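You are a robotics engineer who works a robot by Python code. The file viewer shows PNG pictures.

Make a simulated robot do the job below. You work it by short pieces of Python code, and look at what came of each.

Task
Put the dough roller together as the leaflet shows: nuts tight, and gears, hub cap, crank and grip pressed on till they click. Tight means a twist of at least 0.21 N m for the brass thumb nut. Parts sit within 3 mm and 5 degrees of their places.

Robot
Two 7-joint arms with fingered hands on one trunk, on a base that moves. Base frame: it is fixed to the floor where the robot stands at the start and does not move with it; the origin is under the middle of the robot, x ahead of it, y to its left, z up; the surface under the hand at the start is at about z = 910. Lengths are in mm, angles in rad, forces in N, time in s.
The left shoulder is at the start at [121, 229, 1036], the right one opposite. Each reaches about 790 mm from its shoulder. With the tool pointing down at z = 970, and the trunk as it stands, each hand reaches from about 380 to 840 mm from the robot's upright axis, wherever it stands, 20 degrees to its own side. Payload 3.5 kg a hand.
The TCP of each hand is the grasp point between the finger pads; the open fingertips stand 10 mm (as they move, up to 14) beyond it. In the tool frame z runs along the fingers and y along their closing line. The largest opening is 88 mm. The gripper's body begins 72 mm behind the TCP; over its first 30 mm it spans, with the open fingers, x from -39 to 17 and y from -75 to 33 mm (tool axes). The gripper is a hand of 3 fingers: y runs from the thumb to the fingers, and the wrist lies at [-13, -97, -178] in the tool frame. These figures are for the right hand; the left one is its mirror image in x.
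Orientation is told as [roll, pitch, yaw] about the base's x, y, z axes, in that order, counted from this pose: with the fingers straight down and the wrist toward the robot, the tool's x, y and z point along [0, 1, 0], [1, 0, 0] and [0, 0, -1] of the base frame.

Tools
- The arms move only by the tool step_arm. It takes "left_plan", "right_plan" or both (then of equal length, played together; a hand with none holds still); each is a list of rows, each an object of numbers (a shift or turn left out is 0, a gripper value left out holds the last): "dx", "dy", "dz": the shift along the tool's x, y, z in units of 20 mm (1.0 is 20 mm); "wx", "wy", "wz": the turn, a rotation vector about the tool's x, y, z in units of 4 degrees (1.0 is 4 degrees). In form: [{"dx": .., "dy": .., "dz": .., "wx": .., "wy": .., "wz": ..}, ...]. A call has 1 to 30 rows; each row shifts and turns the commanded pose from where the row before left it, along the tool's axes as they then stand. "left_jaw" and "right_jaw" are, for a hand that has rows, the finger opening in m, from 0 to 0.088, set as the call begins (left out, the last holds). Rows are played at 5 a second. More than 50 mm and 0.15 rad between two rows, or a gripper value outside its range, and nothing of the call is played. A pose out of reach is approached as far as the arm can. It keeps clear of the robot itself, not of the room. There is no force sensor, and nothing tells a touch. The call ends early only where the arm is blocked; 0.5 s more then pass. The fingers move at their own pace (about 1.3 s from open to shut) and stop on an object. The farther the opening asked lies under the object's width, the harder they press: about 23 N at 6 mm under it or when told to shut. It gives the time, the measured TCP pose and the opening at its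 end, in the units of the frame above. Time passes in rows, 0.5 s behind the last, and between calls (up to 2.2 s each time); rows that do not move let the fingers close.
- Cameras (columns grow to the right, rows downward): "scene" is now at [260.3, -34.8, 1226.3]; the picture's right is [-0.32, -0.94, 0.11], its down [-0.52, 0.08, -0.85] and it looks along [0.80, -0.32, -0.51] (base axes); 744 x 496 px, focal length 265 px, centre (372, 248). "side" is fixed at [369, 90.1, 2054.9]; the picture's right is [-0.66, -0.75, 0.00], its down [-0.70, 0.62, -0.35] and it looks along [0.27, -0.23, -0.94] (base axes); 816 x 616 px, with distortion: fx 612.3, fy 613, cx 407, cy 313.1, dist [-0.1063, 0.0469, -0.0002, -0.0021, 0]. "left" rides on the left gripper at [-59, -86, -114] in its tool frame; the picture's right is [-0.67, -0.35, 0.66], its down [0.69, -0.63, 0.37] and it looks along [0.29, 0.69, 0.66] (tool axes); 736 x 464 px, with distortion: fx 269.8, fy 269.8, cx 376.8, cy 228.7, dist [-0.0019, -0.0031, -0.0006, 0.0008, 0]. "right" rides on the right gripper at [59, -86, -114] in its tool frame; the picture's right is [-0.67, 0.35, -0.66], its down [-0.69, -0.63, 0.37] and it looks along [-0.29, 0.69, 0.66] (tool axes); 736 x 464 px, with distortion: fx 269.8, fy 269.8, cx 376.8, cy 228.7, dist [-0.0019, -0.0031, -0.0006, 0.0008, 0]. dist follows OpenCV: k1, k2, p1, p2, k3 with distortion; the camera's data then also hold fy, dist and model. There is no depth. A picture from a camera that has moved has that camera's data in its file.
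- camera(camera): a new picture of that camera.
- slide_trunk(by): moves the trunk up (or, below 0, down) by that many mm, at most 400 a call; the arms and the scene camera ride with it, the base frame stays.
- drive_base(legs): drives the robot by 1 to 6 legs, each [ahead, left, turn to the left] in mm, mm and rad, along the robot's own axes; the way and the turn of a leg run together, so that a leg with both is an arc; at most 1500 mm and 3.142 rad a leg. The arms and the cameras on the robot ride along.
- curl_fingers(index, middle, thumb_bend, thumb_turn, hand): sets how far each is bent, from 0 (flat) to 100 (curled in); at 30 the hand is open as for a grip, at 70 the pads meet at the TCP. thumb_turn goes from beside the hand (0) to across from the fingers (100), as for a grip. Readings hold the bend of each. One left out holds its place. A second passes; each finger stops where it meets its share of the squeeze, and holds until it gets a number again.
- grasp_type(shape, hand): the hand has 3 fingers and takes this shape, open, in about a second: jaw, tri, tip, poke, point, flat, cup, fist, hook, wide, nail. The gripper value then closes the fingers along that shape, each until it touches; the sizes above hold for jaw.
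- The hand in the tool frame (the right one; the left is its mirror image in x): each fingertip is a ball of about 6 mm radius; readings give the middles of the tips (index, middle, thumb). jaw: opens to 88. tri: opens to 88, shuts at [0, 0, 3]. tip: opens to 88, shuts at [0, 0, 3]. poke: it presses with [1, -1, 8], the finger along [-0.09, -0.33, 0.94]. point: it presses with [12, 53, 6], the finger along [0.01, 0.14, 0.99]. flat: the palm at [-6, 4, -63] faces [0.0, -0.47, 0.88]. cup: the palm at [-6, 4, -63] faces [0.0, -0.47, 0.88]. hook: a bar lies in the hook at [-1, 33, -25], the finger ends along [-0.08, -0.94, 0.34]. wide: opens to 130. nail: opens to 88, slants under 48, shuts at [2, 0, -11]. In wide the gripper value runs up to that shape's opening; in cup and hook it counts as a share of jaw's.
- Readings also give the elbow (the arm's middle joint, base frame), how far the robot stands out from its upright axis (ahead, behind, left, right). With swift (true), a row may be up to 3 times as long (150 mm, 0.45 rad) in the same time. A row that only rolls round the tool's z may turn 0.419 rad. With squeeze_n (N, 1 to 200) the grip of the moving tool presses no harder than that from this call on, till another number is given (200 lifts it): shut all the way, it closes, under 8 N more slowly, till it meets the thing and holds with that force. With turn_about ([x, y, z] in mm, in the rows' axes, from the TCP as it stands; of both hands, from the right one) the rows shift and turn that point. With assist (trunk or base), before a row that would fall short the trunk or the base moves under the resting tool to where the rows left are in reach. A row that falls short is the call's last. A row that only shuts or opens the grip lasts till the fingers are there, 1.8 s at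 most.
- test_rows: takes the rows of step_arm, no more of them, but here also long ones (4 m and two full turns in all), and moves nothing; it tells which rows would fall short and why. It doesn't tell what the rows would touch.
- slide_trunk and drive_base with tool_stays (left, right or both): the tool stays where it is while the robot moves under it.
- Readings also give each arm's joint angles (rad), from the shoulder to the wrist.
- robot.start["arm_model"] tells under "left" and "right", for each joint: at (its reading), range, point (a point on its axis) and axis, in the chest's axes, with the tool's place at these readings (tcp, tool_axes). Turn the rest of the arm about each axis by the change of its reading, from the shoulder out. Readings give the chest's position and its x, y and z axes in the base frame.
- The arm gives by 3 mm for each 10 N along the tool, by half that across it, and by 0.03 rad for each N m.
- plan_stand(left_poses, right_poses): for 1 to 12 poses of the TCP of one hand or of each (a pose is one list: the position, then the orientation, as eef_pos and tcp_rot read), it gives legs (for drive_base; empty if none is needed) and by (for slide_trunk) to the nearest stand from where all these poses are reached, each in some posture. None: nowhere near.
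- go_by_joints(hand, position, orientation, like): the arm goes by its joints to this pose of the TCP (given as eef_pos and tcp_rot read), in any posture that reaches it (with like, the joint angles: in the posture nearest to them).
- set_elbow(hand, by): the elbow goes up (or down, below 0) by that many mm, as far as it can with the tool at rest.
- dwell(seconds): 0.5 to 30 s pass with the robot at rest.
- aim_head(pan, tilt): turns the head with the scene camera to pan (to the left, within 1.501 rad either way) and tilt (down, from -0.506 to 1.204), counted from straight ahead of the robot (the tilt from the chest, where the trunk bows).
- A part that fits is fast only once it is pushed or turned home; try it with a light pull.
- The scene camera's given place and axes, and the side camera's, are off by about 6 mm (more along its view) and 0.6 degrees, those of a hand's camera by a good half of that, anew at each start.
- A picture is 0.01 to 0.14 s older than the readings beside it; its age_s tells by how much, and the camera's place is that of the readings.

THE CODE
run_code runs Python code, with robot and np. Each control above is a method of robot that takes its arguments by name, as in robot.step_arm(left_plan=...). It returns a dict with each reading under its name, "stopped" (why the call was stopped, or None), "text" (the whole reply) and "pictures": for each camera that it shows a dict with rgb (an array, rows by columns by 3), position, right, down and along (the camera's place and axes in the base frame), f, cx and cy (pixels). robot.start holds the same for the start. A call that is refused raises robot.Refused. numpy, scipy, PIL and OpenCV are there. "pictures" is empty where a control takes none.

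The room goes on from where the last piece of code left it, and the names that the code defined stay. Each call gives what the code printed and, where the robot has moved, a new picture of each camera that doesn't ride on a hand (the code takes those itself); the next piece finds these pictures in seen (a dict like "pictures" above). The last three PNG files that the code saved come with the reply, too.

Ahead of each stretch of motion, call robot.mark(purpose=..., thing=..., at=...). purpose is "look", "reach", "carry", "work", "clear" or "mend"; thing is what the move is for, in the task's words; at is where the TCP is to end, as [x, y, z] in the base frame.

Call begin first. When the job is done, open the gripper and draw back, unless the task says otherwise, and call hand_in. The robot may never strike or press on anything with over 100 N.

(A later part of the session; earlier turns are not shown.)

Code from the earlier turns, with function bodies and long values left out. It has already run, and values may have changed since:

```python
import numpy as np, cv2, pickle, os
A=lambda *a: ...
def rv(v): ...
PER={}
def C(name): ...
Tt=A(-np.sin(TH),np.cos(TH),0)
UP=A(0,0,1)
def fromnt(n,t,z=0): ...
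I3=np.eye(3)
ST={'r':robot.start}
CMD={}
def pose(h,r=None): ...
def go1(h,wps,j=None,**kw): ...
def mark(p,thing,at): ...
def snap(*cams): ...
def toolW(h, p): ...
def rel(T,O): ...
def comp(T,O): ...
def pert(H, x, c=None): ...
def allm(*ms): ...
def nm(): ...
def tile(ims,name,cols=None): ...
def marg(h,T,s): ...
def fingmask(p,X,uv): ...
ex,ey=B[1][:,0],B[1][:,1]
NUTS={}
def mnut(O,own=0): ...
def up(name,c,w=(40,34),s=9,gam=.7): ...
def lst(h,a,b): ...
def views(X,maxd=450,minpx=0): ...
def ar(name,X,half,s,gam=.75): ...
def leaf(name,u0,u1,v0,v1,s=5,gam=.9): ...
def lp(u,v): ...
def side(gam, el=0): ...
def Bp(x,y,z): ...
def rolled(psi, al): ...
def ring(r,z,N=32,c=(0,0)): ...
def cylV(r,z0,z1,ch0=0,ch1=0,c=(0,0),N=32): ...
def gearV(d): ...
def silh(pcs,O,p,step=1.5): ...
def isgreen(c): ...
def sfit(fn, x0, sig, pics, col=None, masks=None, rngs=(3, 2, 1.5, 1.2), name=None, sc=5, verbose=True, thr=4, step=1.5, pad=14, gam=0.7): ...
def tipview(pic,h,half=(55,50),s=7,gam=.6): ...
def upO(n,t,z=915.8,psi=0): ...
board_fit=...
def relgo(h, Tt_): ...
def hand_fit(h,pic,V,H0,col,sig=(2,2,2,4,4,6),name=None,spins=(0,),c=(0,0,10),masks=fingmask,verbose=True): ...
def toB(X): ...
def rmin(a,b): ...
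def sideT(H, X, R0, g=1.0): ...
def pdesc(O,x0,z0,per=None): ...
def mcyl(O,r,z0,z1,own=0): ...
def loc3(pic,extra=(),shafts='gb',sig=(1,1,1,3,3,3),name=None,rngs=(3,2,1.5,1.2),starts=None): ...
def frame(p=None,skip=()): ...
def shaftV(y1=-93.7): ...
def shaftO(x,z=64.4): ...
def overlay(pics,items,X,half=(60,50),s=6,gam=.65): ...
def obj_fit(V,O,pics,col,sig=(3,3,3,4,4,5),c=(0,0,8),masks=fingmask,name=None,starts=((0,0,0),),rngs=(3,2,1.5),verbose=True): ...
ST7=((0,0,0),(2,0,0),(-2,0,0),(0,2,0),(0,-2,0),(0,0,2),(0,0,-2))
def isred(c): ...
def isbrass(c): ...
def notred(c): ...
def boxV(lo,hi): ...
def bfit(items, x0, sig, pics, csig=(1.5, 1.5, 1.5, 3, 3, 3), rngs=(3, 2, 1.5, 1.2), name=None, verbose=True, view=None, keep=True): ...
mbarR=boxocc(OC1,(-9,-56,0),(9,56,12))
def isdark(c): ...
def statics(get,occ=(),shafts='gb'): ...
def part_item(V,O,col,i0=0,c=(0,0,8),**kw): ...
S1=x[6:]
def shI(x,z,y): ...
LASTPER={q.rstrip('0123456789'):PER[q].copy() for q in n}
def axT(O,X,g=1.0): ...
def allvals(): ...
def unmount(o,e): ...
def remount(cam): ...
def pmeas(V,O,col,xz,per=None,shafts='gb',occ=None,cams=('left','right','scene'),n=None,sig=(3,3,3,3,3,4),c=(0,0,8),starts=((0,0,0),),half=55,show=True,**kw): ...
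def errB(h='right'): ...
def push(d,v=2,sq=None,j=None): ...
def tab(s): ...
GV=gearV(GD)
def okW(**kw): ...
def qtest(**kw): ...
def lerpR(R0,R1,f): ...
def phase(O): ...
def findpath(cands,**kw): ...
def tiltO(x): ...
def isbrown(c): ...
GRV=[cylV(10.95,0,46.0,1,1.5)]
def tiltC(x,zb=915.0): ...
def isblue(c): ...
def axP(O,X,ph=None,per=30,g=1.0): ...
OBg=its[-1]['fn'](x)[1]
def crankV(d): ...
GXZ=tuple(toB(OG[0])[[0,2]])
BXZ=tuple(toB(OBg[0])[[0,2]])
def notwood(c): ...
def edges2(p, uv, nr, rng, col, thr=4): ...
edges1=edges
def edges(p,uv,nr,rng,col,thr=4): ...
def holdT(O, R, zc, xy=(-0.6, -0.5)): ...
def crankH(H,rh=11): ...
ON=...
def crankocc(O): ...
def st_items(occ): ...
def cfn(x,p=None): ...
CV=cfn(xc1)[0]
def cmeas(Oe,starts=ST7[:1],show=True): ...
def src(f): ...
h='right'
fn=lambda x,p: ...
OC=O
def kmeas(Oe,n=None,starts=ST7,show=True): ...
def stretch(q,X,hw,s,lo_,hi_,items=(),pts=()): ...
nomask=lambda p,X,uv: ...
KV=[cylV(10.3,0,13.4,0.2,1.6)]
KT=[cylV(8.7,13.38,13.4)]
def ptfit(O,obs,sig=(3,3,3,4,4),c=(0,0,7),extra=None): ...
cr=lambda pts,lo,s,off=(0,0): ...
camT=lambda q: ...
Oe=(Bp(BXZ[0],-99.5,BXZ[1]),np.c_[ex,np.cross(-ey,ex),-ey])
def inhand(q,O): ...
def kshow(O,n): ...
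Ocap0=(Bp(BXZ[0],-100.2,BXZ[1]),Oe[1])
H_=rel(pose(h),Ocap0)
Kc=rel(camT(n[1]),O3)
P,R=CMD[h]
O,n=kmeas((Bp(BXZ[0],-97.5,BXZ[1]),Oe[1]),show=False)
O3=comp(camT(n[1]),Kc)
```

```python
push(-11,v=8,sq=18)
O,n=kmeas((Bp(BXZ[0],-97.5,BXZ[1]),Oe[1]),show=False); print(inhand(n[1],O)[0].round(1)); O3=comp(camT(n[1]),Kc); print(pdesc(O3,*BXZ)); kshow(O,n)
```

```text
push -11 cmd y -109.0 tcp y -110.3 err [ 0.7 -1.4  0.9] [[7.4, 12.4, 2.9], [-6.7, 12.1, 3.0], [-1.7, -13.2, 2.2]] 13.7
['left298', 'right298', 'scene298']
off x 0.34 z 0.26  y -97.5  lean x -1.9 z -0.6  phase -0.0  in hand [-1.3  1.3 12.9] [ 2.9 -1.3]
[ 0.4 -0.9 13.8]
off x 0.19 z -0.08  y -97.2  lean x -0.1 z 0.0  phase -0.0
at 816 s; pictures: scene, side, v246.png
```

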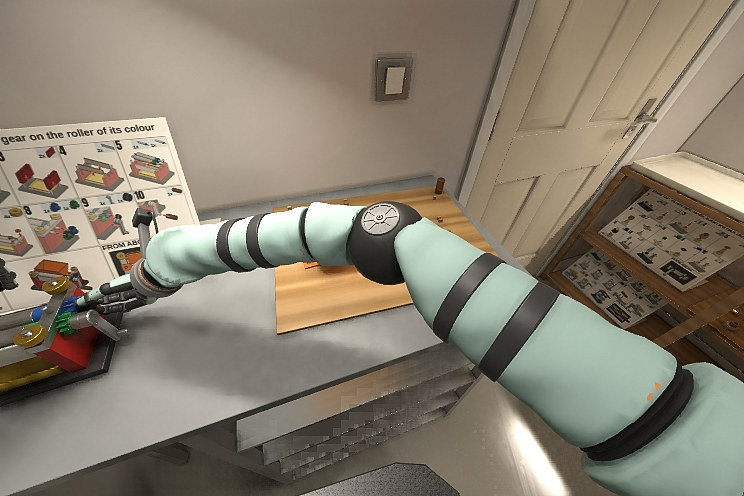

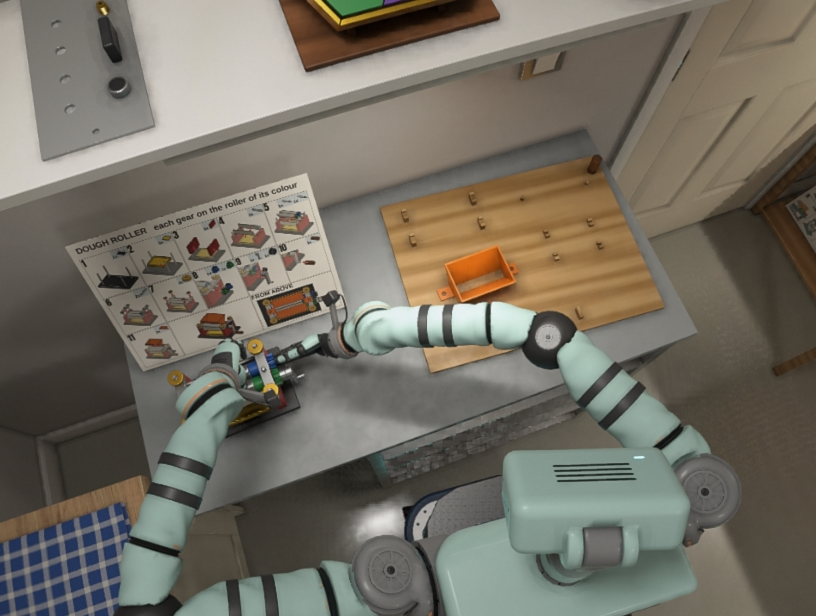

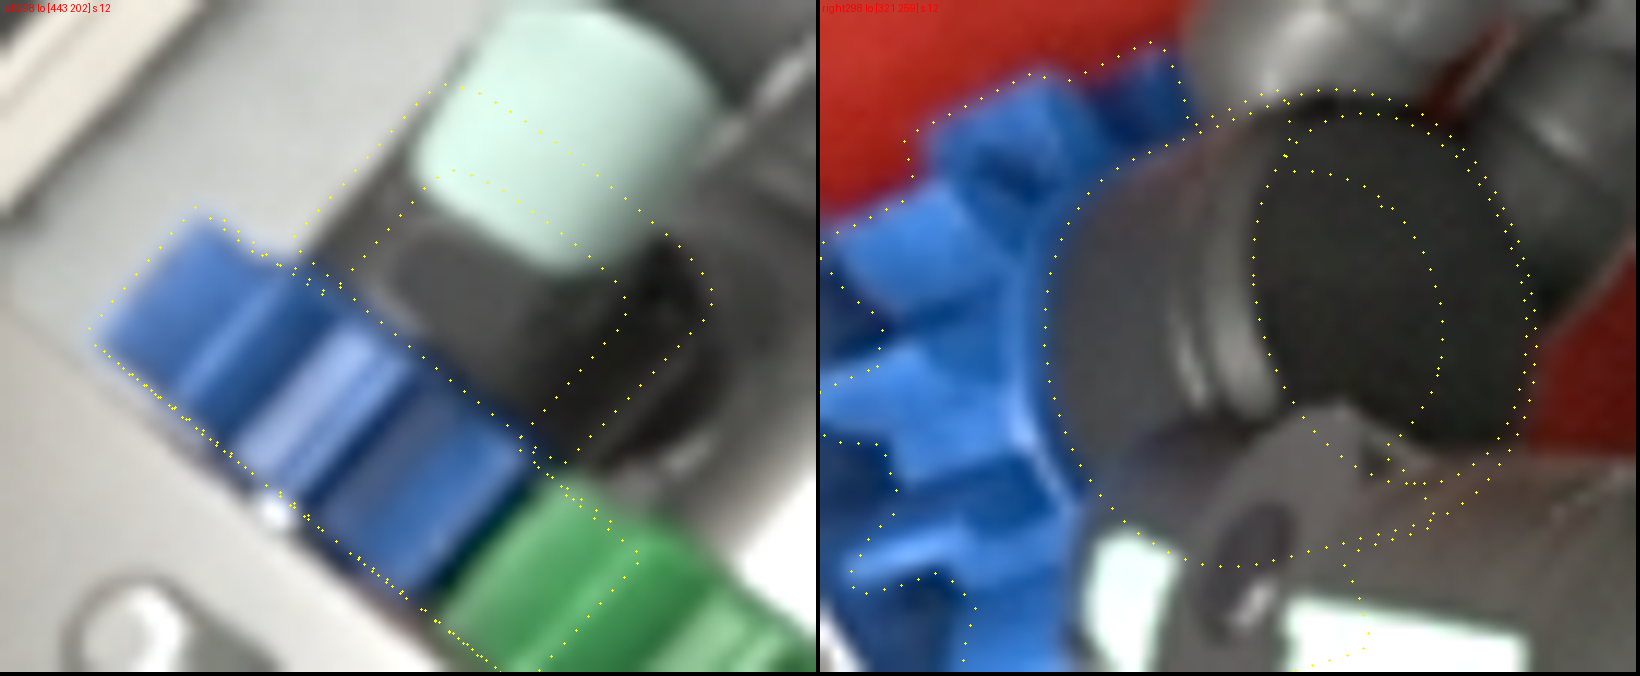

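```python
OKap=(Bp(BXZ[0],-97.4,BXZ[1]),Oe[1])
P,R=CMD[h]; GRP=(890.0,-417.25)
Wret=[(P+ey*2.5,R),(P-ey*40+UP*3,R)]
OGr=upO(*GRP,915.8,0)
c=[]
for psi in (15,0,30):
    Rp=rolled(psi,30); Tp=holdT(OGr,Rp,32)
    c.append(Wret+[(fromnt(690,150,1030),lerpR(R,Rp,.2)),(fromnt(760,-150,1070),lerpR(R,Rp,.7)),(Tp[0]+UP*70+Tt*25,Rp),(Tp[0]+UP*42,Rp),Tp])
for W in c: print(qtest(R=W))
print(len(GRV),[v.shape for v in GRV],[ (v[:,2].min(),v[:,2].max(),np.hypot(v[:,0],v[:,1]).max()) for v in GRV])
print([marg('right',(Bp(GXZ[0],-150,9),side(g_,30)),(172.8,44.3,-5.4)) for g_ in (0,15,30)])
```

```text
(True, 'every row is in reach\nright fingertips at the last pose, as now bent (base frame): [[688.0, -711.0, 944.0], [687.0, -723.0, 951.0], [663.0, -714.0, 949.0]]')
(True, 'every row is in reach\nright fingertips at the last pose, as now bent (base frame): [[689.0, -714.0, 945.0], [685.0, -726.0, 952.0], [663.0, -711.0, 949.0]]')
(True, 'every row is in reach\nright fingertips at the last pose, as now bent (base frame): [[686.0, -707.0, 944.0], [688.0, -719.0, 951.0], [662.0, -718.0, 949.0]]')
1 [(192, 3)] [(np.float64(0.0), np.float64(46.0), np.float64(10.950000000000001))]
[np.float64(0.49), np.float64(0.43), np.float64(0.3)]
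at 816 s; pictures: scene, side
```

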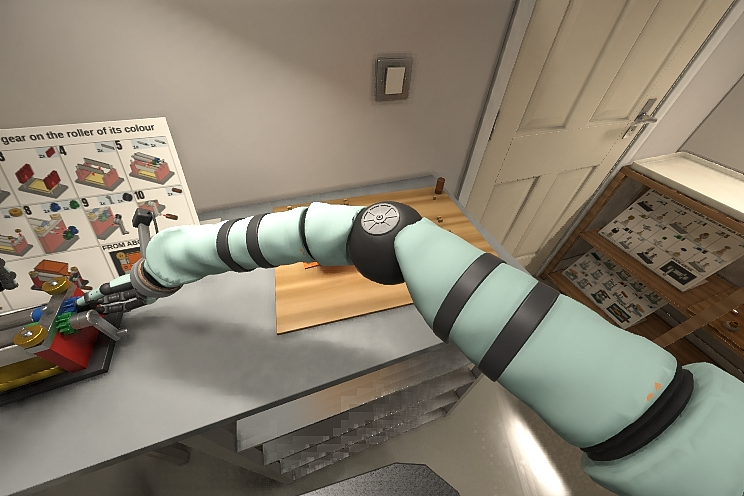

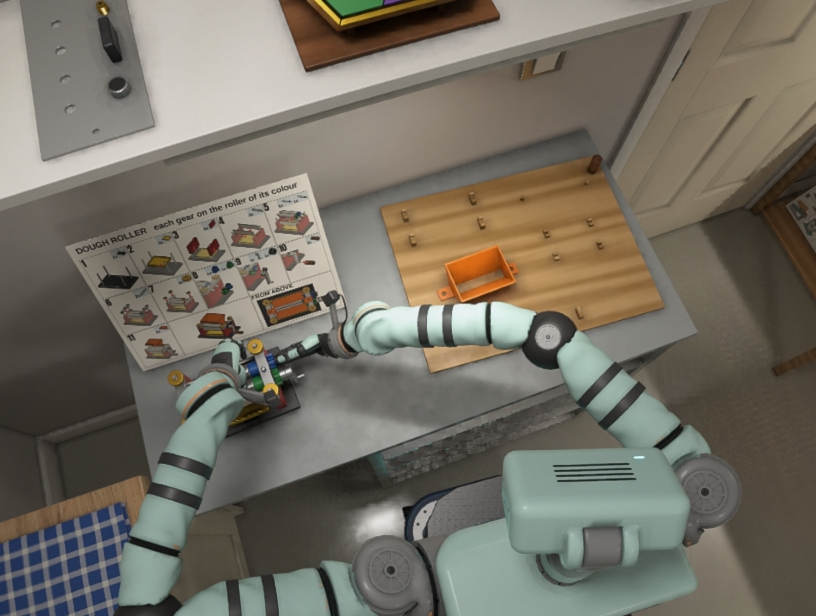

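```python
W=c[0]
mark('clear','hub cap',Wret[1][0])
go1(h,[Wret[0]],25,v=4,sq=10,quiet=True,hold=1); print(ST['r']['right_gripper_width'],errB())
assert ST['r']['right_gripper_width']>20
go1(h,[Wret[1]],v=12,quiet=True)
n_cap=snap('left','right','scene')
mark('reach','grip',W[-1][0])
go1(h,W[2:-1],40)
n=snap('right','scene')
x=board_fit(n[0],GRV,*GRP,0,isbrown,per=None,name=nm())
for q in n_cap: PER[q]=LASTPER.get(q.rstrip('0123456789'),np.zeros(6)).copy()
O,_=kmeas(OKap,n_cap)
```

```text
26.1 [-0.4 -5.4  1. ]
['left299', 'right299', 'scene299']
r t825 nt [ 888.5 -418.3  991.4] psi 14.9 z [ 0.13 -0.48 -0.87] err [-1.2 -4.1 -2.4] rot [ 0.1  -0.03 -0.07] w 37.8 q [ 1.6  0.9 -1.5  0.7  1.7 -0.8  0. ] el [ 485. -349. 1176.]
['right300', 'scene300']
fit [ 892.18 -416.87  916.05    0.  ] sd [0.21 0.16 0.23 0.  ] right300 120/130 0.24 score 104
fit [-0.69  0.24 -0.23  1.24 -0.   -0.  ] 
 sd [0.08 0.13 0.13 1.16 0.81 0.01] score 736
   left299 [ 0.4  0.3  1.1 -0.9  3.3  0.3] 22/76 39/76 44/48 2/68 18/24 20/91 77/95 57/74 104/119 43/43
   right299 [-0.5 -1.1 -3.3  0.1  3.2 -3.6] 54/87 34/51 35/51 21/33 19/33 19/26 22/59 19/79 46/53 55/61
   scene299 [-0.5  0.1  0.   1.4  2.5 -0.5] 36/65 33/36 25/30 0/51 0/22 16/77 30/48 18/30 103/104 26/28
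off x -0.69 z 0.39  y -97.2  lean x -0.0 z -1.2  phase -0.0  in hand [ 690.6   -3.7 -393.9] [47.9 12. ]
at 825 s; pictures: scene, side, v247.png, v248.png
```

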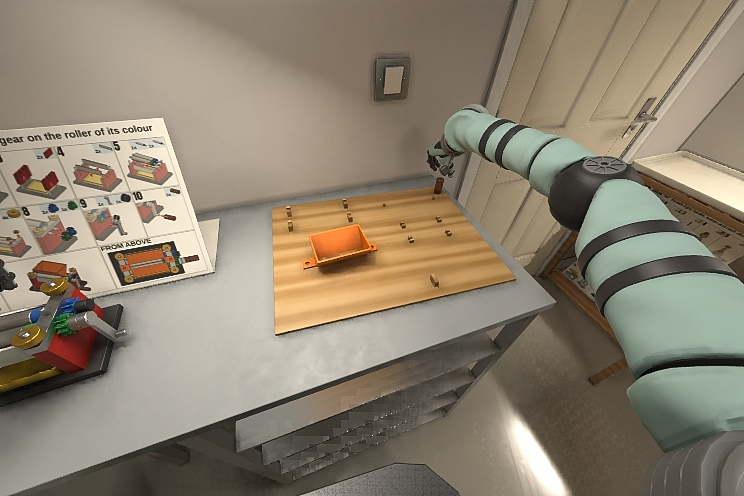

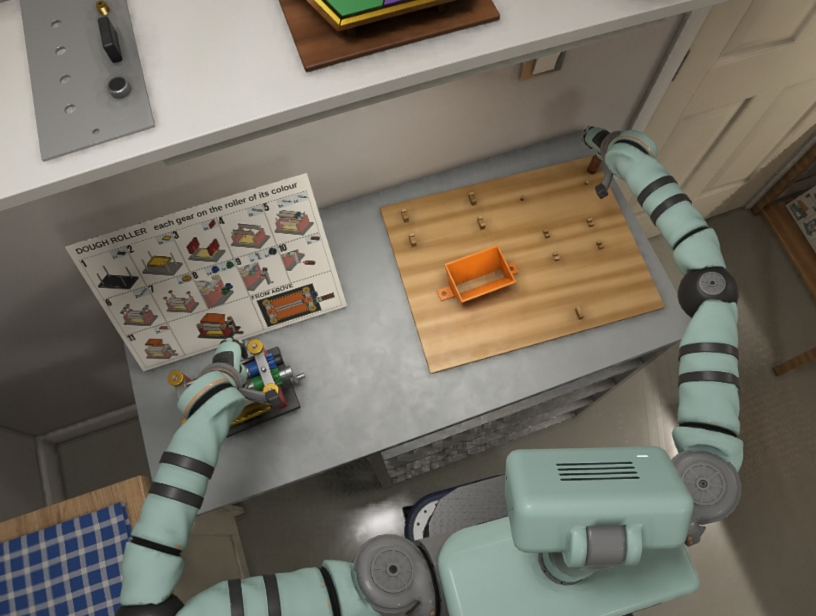

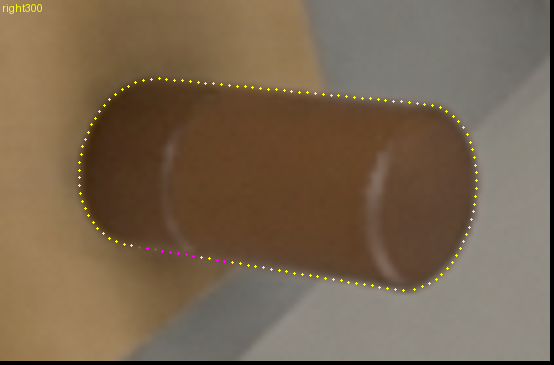

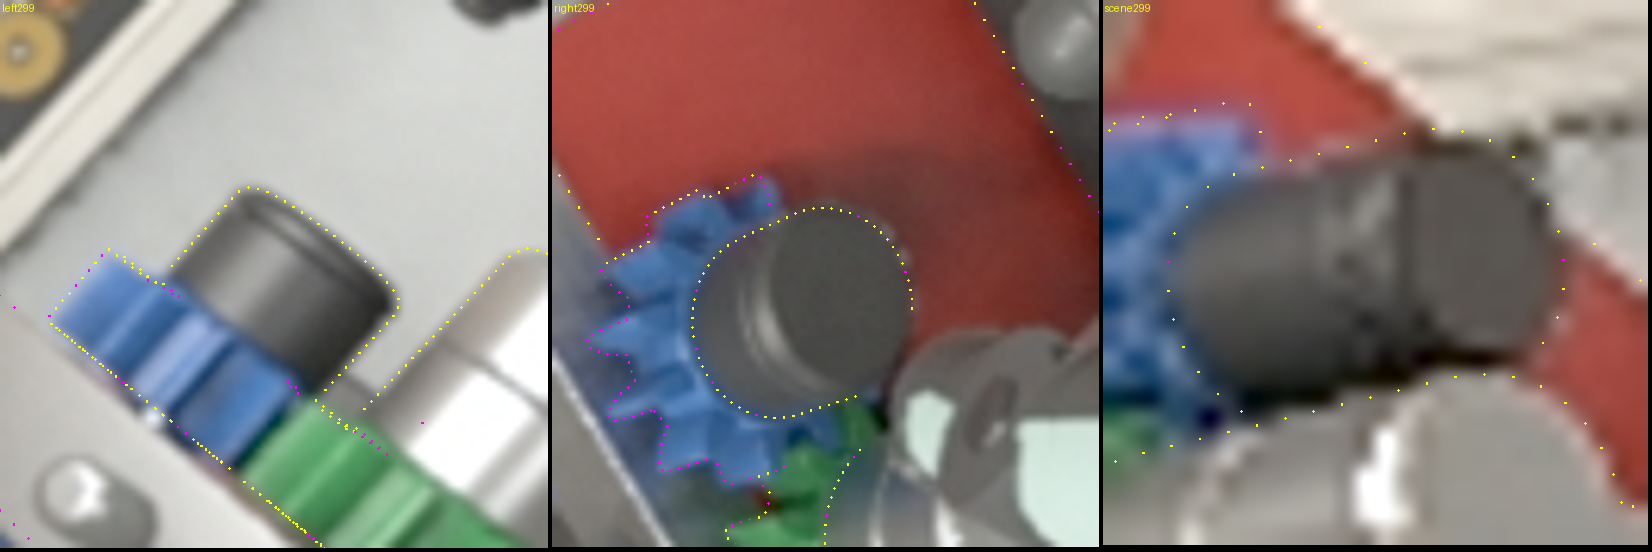

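```python
OKap=O
ON.append(dict(fn=lambda x:(KV,OKap),col=None,thr=5,occ=mcyl(OKap,10.5,0,13.4)))
OGr=upO(*x); Rp=rolled(15,30)
T=holdT(OGr,Rp,32,(-.4,-1.0)); Tc=relgo(h,T)
go1(h,[(Tc[0]+UP*22,Tc[1]),Tc],v=12,hold=1)
n=snap('right')
x=board_fit(n[0],GRV,x[0],x[1],0,isbrown,per=None,name=nm())
Hh=rel(toolW(h,C(n[0])),upO(*x)); a=Hh[1][:,2]; print(Hh[0].round(1),a.round(2),(Hh[0]+a*(5-Hh[0][2])/a[2]).round(1),(5-Hh[0][2])/a[2])
```

```text
r t827 nt [ 893.7 -413.4  951.4] psi 14.9 z [ 0.13 -0.48 -0.87] err [ 0.  -3.6 -3.2] rot [ 0.1  -0.03 -0.07] w 37.8 q [ 1.6  0.8 -1.5  0.6  1.6 -0.8 -0. ] el [ 493. -335. 1153.]
['right301']
fit [ 890.97 -418.27  917.17    0.  ] sd [0.24 0.19 0.23 0.  ] right301 103/114 0.29 score 85
[13.6 -3.9 31.7] [-0.5   0.   -0.87] [-1.7 -3.9  5. ] 30.749759206760324
at 827 s; pictures: scene, side, v249.png
```

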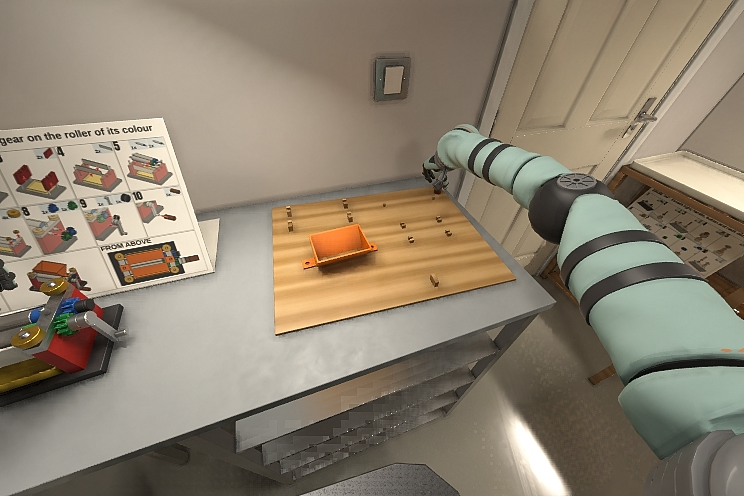

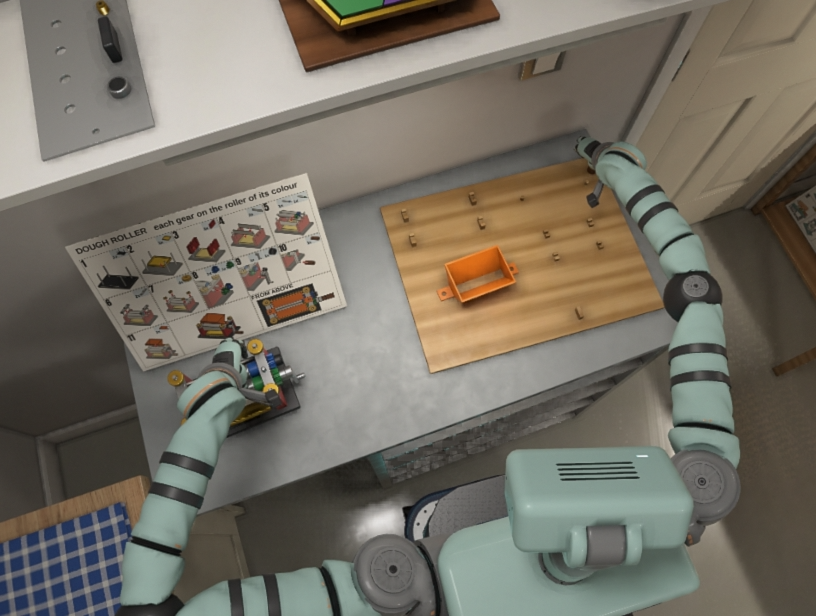

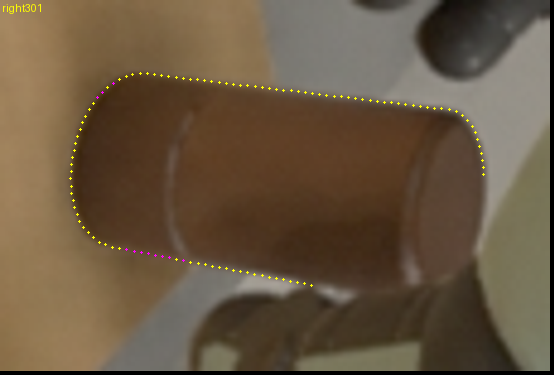

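```python
P,R=CMD[h]
d=R@A(-1.3,-3.5,0); d[2]=0
go1(h,[(P+d,R)],v=5,hold=1)
n=snap('right')
x=board_fit(n[0],GRV,x[0],x[1],0,isbrown,per=None,name=nm(),zs=2)
Hh=rel(toolW(h,C(n[0])),upO(*x)); a=Hh[1][:,2]; print(Hh[0].round(1),a.round(2),(Hh[0]+a*(3-Hh[0][2])/a[2]).round(1),(3-Hh[0][2])/a[2], ST['r']['right_fingertips'])
```

```text
r t828 nt [ 890.1 -415.7  953. ] psi 14.9 z [ 0.13 -0.48 -0.87] err [-0.4 -3.9 -1.6] rot [ 0.1  -0.03 -0.07] w 37.8 q [ 1.6  0.8 -1.5  0.6  1.6 -0.8  0. ] el [ 492. -342. 1156.]
['right302']
fit [ 891.09 -417.98  917.29    0.  ] sd [0.23 0.18 0.2  0.  ] right302 111/122 0.31 score 90
[15.7  0.3 32.2] [-0.5   0.   -0.87] [-1.1  0.3  3. ] 33.67371497005037 [[7.9, 25.8, 4.1], [-7.4, 26.1, 2.5], [0.3, -27.6, 3.2]]
at 828 s; pictures: scene, side, v250.png
```

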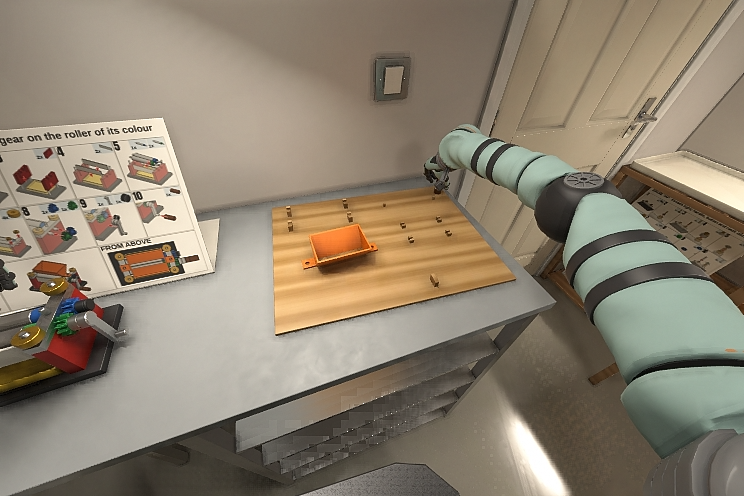

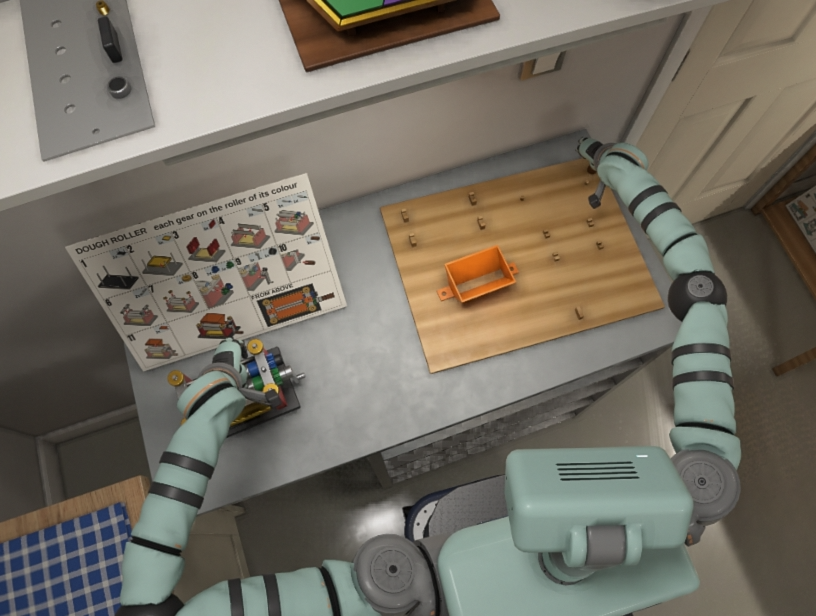

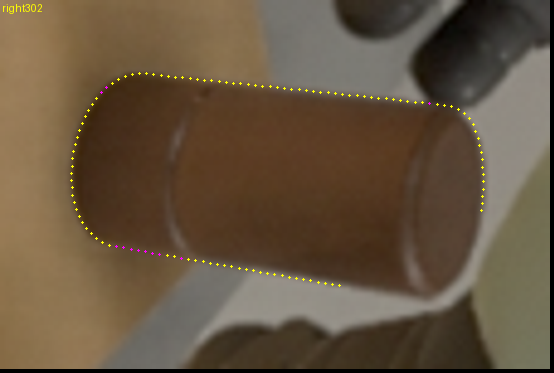

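```python
Hg0=Hh
go1(h,[CMD[h]],0,sq=10,hold=3)
print(ST['r']['right_fingertips'])
n=snap('right')
H_=hand_fit(h,n[0],GRV,Hg0,isbrown,sig=(2,2,2,4,4,0),name=nm(),c=(0,0,33))
```

```text
r t829 nt [ 890.1 -415.8  953.2] psi 14.9 z [ 0.13 -0.48 -0.87] err [-0.5 -4.  -1.4] rot [ 0.1  -0.03 -0.07] w 13.4 q [ 1.6  0.8 -1.5  0.6  1.6 -0.8  0. ] el [ 492. -342. 1156.]
[[7.2, 11.8, 4.2], [-7.2, 12.7, 2.7], [-1.1, -14.8, 3.5]]
['right303']
fit [ 0.91 -1.85 -0.41 -2.74  3.34  0.  ] sd [0.87 0.6  0.48 0.94 1.37 0.  ] right303 69/89 0.28 score 59
  in hand [13.2 -1.6 34. ] axis lean (x,y) deg [26.9 -4. ]
at 829 s; pictures: scene, side, v251.png
```

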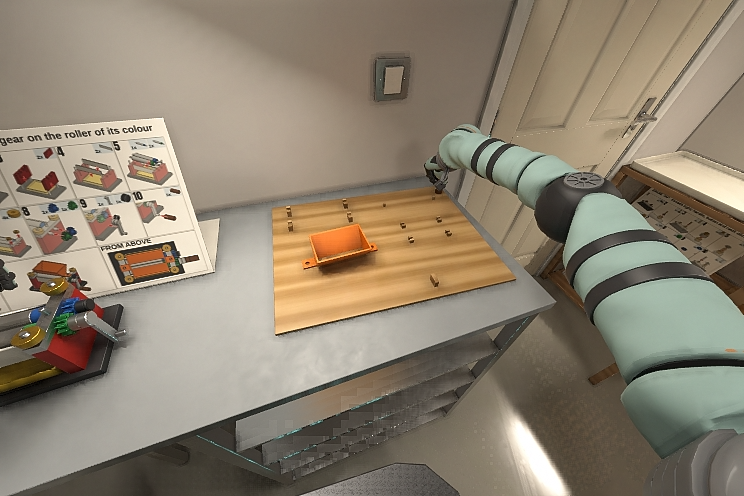

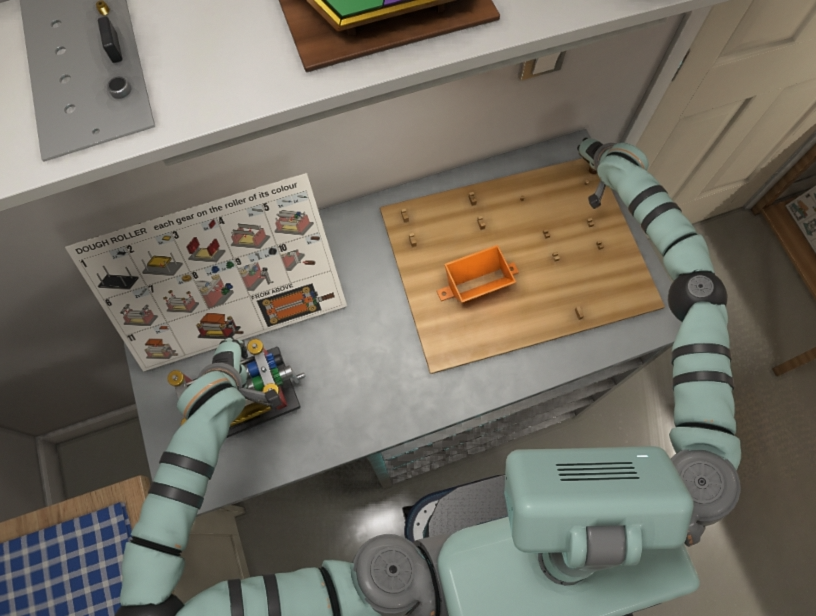

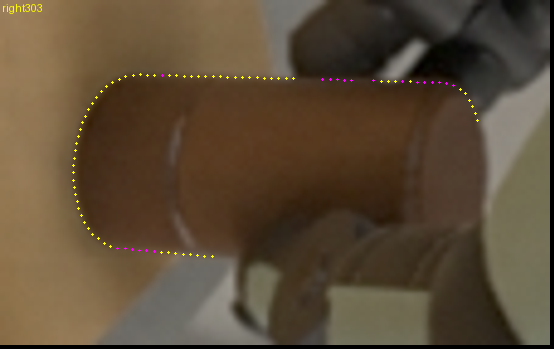

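```python
P,R=CMD[h]
mark('carry','grip',Bp(GXZ[0],-170,12))
go1(h,[(P+UP*55,R)],v=14,quiet=True)
print(ST['r']['right_fingertips'],ST['r']['right_gripper_width'])
n=snap('right')
H_=hand_fit(h,n[0],GRV,H_,isbrown,sig=(2,2,2,4,4,0),name=nm(),c=(0,0,33))
PIN=OC[0]+OC[1]@A(55.8,0,22.9); print(toB(PIN).round(1),toB(OC[0]+OC[1]@A(55.8,0,37.7)).round(1))
P,R=CMD[h]; cands=[]
for g_ in (0,10):
    Te=sideT(H_,Bp(toB(PIN)[0],-147,toB(PIN)[2]+4),side(g_,30))
    for zz,f1,f2 in((1060,.3,.8),(1060,.15,.6),(1070,.45,.9)):
        cands.append([(fromnt(790,-200,zz),lerpR(R,Te[1],f1)),(fromnt(690,60,zz-25),lerpR(R,Te[1],f2)),(Te[0]-ey*45+UP*22,Te[1]),Te])
W=findpath(cands); print(np.degrees(np.arcsin(W[-1][1][2,:])).round(1),toB(W[-1][0]).round(1))
```

```text
[[8.0, 11.4, 3.7], [-7.2, 12.7, 2.7], [-1.1, -14.8, 3.5]] 13.2
['right304']
fit [-0.57 -0.24  0.49 -3.78 -1.71  0.  ] sd [0.96 0.62 0.49 0.81 1.29 0.  ] right304 73/87 0.21 score 65
  in hand [10.7 -1.8 34.6] axis lean (x,y) deg [23.3 -3.3]
[ -14.  -119.9    8.4] [ -14.4 -134.7    8.3]
0 every row is in reach
[ 66.   -0.2 -24. ] [ -14.3 -183.    16.7]
at 831 s; pictures: scene, side, v252.png
```

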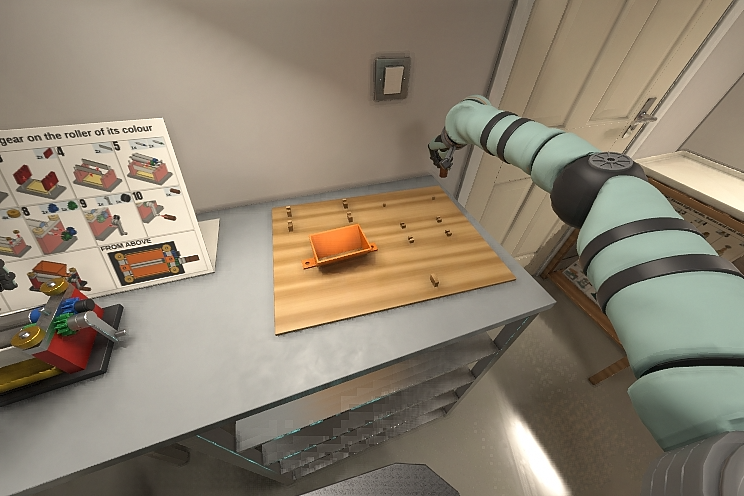

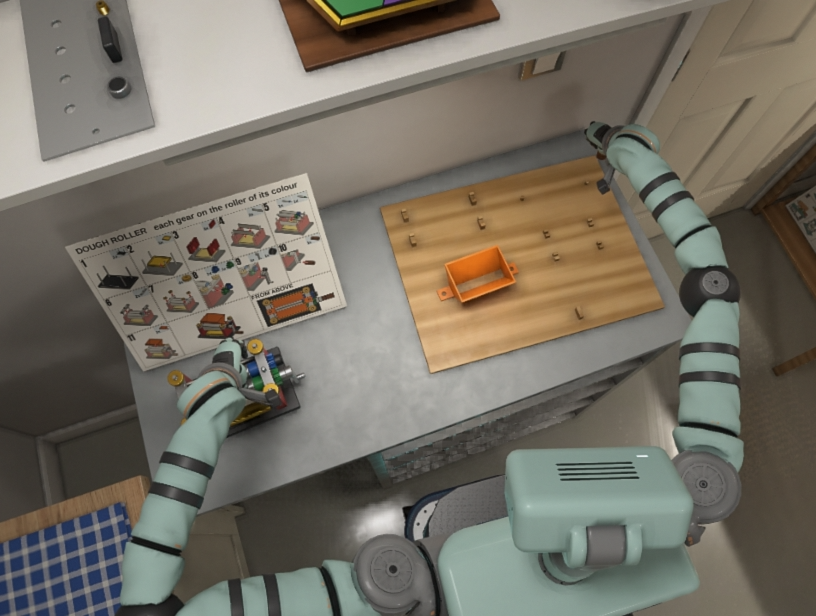

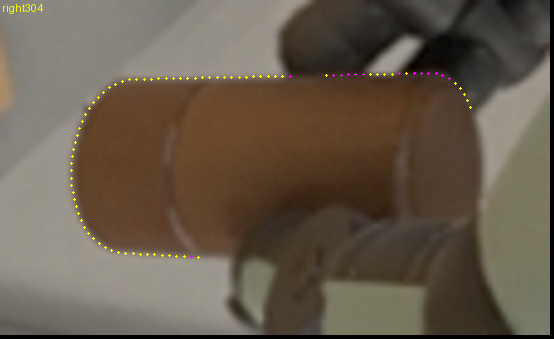

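```python
go1(h,W,sq=9)
print(errB(),ST['r']['right_fingertips'])
def gmeas(Oe,n=None,starts=ST7,show=True,sig=(3,3,3,5,5,.01)): return pmeas(GRV,Oe,isbrown,(toB(PIN)[0],toB(PIN)[2]),None,shafts='',occ=[mcyl(Oe,11,0,46)],starts=starts,half=50,c=(0,0,25),sig=sig,mask=allm(*[m['occ'] for m in ON]),show=show,n=n)
n=snap('left','right','scene')
H2=hand_fit(h,n[1],GRV,H_,isbrown,sig=(2,2,2,6,6,0),name=nm(),c=(0,0,33))
for q in n: PER[q]=LASTPER.get(q.rstrip('0123456789'),np.zeros(6)).copy()*(0 if q[0]=='r' else 1)
Oe=comp(pose(h),H2)
overlay(n,[(GRV,Oe),(CV,OC)],Oe[0],(65,55),4)
```

```text
r t837 nt [656.1 257.8 939.7] psi -0.5 z [ 0.01  0.91 -0.41] err [ 0.5 -4.  -0.7] rot [-0.2  -0.17 -0.04] w 13.2 q [ 1.2  0.2 -1.2  1.5  0.3 -0.8  2.5] el [ 483. -188. 1005.]
[ 0.3 -4.1 -0.7] [[7.6, 9.8, 4.0], [-7.2, 12.7, 2.7], [0.2, -14.8, 1.3]]
['left305', 'right305', 'scene305']
fit [  0.32   0.49  -0.94 -11.2   -2.66   0.  ] sd [1.31 0.78 0.73 0.67 1.39 0.  ] right305 58/81 0.20 score 52
  in hand [ 5.2 -1.5 37.4] axis lean (x,y) deg [12.4 -3.5]
at 837 s; pictures: scene, side, v253.png, v254.png
```

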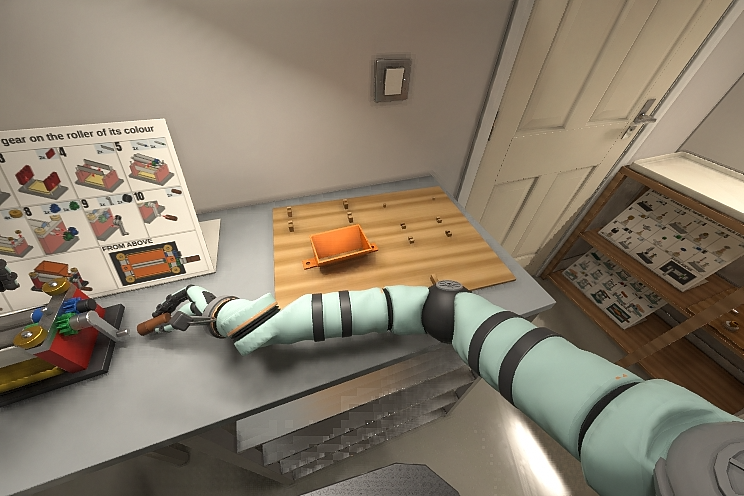

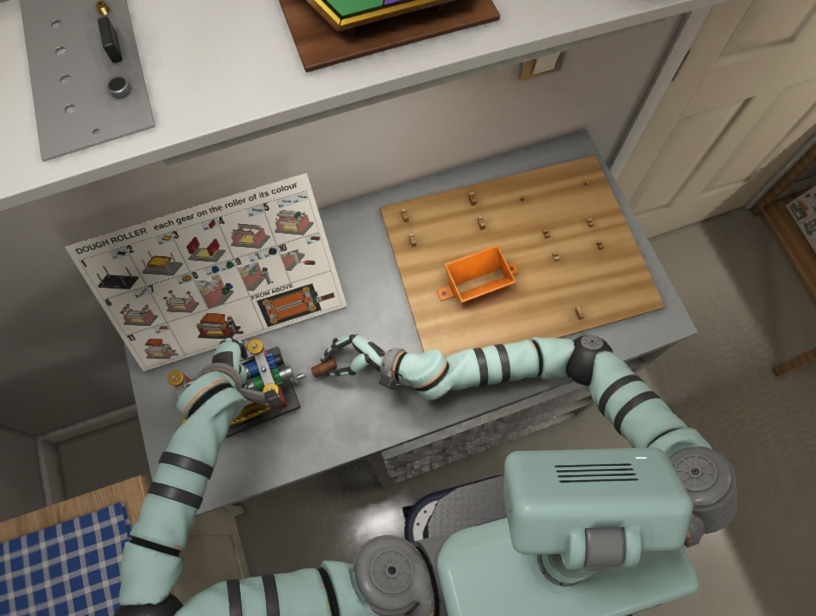

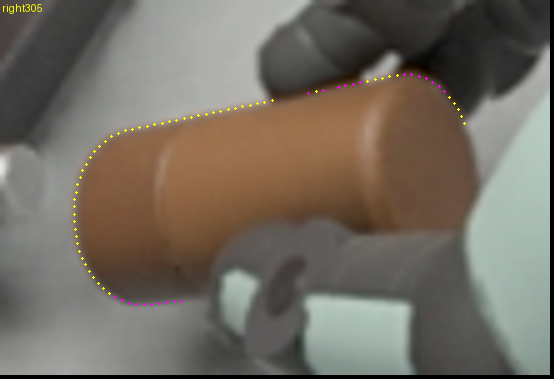

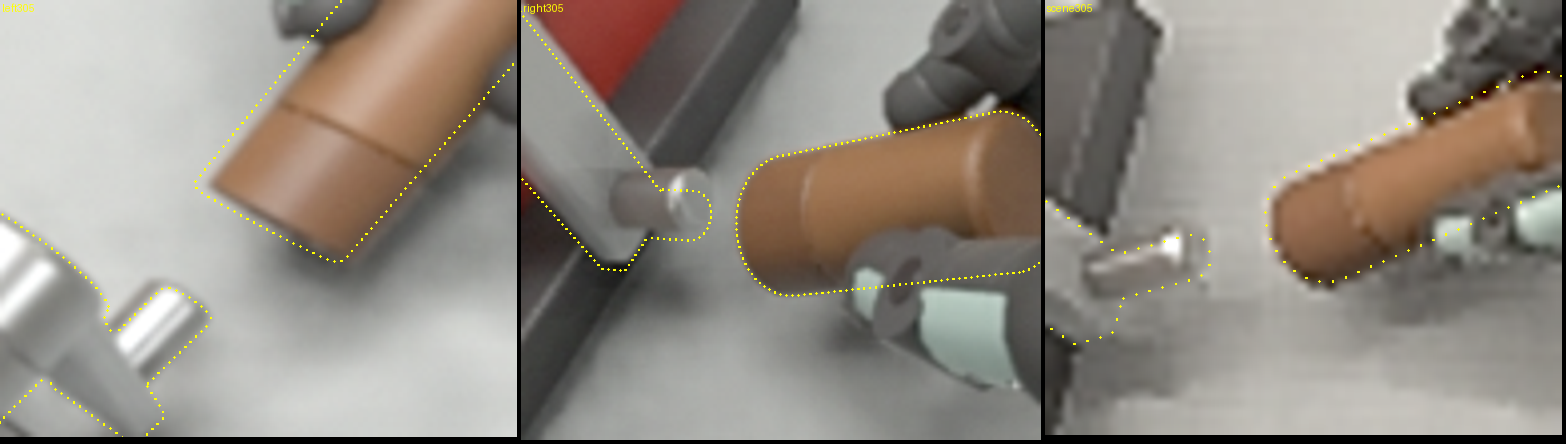

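```python
def gfit(Oe,n,cam0=None,show=True,sig=(3,3,3,4,4,.01),wide=False,OC0=None):
    occ=[mcyl(Oe,11,0,46)]
    others=[m for m in ON if m is not ON[2]]
    crk=lambda x:(CV,(OC[0],rv(ey*np.radians(x[6]))@OC[1]))
    st_=lambda:statics(lambda x:S1,occ+[m['occ'] for m in ON],'')+[dict(m,mask=allm(*occ,*[o['occ'] for o in ON if o is not m],mbarR,mnut(NUTS['FR']))) for m in others]+[dict(fn=crk,thr=5,w=1.3,step=1.,mask=allm(*occ,*[o['occ'] for o in others],mbarR,mnut(NUTS['FR'])))]
    x=bfit(st_(),np.zeros(7),[0]*6+[1.5],n,rngs=(6,4,3,2) if wide else (3,2),verbose=False); a=x[6]
    best=None
    for d in ST7:
        y=sfit(lambda x,p:(GRV,comp(Oe,pert((np.zeros(3),I3),x,A(0,0,25)))),np.r_[d,0,0,0],sig,n,isbrown,allm(fingmask,*[m['occ'] for m in ON]),rngs=(4,2.5,1.5),verbose=False)
        if best is None or sfit.score>best[0]: best=(sfit.score,y)
    its=st_()+[part_item(GRV,Oe,isbrown,c=(0,0,25),mask=allm(*[m['occ'] for m in ON]))]
    x=bfit(its,np.r_[best[1],a],list(sig)+[1.5],n,rngs=(1.5,1.2),name=nm() if show else None,view=(Oe[0]-ey*3,48),verbose=show)
    O=its[-1]['fn'](x)[1]; Ck=crk(x)[1]; pin=toB(Ck[0]+Ck[1]@A(55.8,0,36))
    for q in n: LASTPER[q.rstrip('0123456789')]=PER[q].copy()
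    Hc=inhand(n[1],O); print('pin',pin.round(2),'crank phase %.1f'%phase(Ck),'|',pdesc(O,pin[0],pin[2]),'| in hand',Hc[0].round(1),np.degrees(-Hc[1][:2,2]).round(1))
    return O,pin
O,pin=gfit(Oe,n,wide=True)
```

```text
fit [-1.29 -0.37  0.67 -1.31  0.15  0.   -0.35] 
 sd [0.18 0.16 0.09 0.48 0.64 0.01 0.07] score 1177
   left305 [-0.1  0.6  0.4 -2.3 -0.8 -1. ] 14/75 39/77 47/48 3/69 22/24 20/92 96/108 58/72 43/43 171/181 65/98
   right305 [-0.7  0.6 -2.   5.8 -0.9 -4. ] 57/121 32/74 28/44 19/53 22/36 13/84 84/110 19/46 52/57 268/333 54/86
   scene305 [-0.4  0.1  0.2  1.2  2.5 -0.3] 37/62 33/36 25/29 0/51 0/23 20/75 31/49 17/31 26/28 149/153 34/38
pin [ -14.01 -132.98    8.34] crank phase -88.8 | off x -0.95 z -3.35  y -151.6  lean x 0.7 z 12.8  phase -14.4 | in hand [ 5.6 -2.4 35.6] [10.8 -4.1]
at 837 s; pictures: v255.png
```

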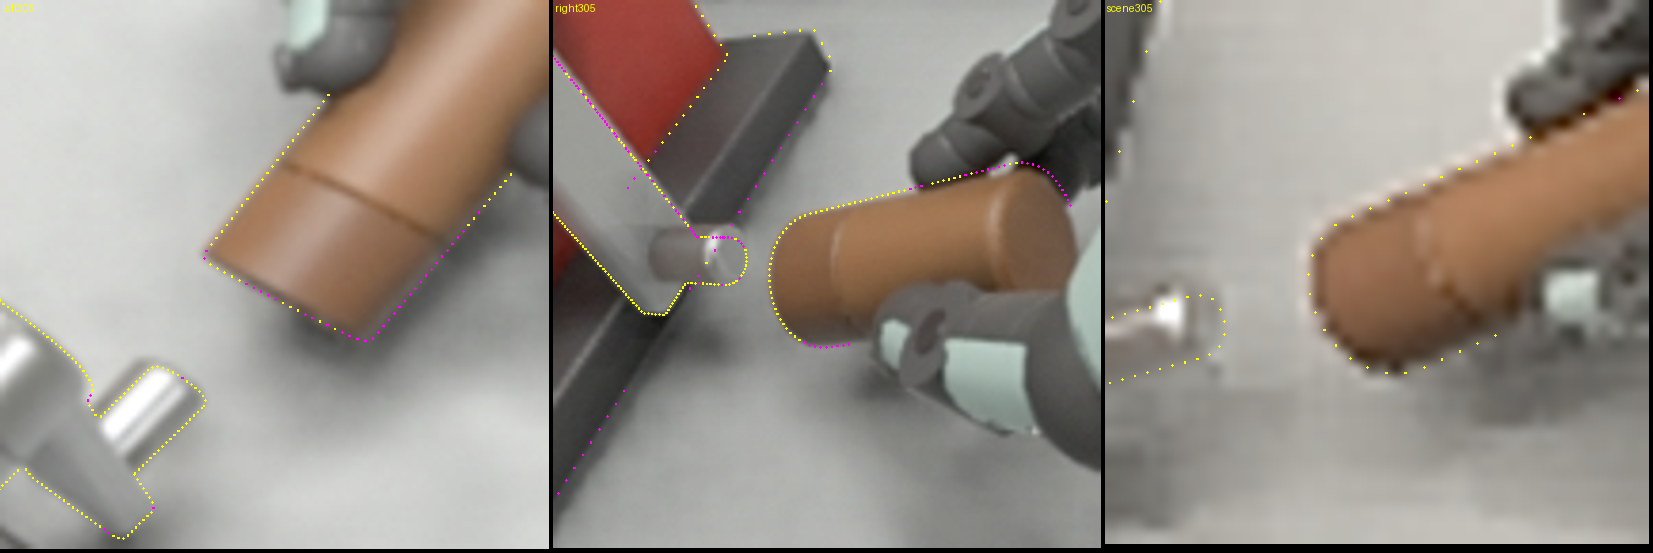

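```python
X=Bp(-14,-139,7)
Ck=(OC[0],rv(ey*np.radians(-.35))@OC[1])
tile([stretch(n[0],X,A(32,30).astype(int),12,40,240,[(GRV,O),(CV,Ck)]),stretch(n[1],X,A(32,30).astype(int),12,40,200,[(GRV,O),(CV,Ck)]),stretch(n[0],X,A(32,30).astype(int),12,40,240),stretch(n[1],X,A(32,30).astype(int),12,40,200)],nm(),2)
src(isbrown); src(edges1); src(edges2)
```

```text
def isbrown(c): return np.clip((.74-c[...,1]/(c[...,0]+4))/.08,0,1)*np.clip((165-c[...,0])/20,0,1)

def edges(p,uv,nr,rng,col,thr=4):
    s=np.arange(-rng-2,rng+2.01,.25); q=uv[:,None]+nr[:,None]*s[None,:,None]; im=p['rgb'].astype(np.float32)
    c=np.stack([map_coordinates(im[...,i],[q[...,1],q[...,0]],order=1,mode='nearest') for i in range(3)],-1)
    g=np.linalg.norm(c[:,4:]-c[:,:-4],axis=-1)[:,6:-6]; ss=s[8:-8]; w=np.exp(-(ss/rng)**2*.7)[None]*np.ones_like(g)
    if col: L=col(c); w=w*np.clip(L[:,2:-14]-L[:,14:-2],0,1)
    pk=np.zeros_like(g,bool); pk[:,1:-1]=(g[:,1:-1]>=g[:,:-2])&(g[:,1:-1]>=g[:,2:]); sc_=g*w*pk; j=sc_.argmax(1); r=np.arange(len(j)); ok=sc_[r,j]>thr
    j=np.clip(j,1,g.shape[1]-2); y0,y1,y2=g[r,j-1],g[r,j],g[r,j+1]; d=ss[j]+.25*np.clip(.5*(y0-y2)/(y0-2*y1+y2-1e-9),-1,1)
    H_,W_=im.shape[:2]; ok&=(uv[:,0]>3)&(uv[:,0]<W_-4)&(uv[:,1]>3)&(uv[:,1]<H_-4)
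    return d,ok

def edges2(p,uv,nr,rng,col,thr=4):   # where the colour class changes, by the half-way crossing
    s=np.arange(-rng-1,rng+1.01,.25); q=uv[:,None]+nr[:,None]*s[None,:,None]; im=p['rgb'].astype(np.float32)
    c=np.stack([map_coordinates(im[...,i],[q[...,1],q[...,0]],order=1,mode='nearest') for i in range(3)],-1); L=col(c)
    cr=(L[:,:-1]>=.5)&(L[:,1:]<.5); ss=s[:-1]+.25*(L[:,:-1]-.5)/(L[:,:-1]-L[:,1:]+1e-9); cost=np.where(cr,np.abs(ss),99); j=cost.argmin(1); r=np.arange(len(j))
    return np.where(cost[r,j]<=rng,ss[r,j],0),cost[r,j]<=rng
at 837 s; pictures: v256.png
```

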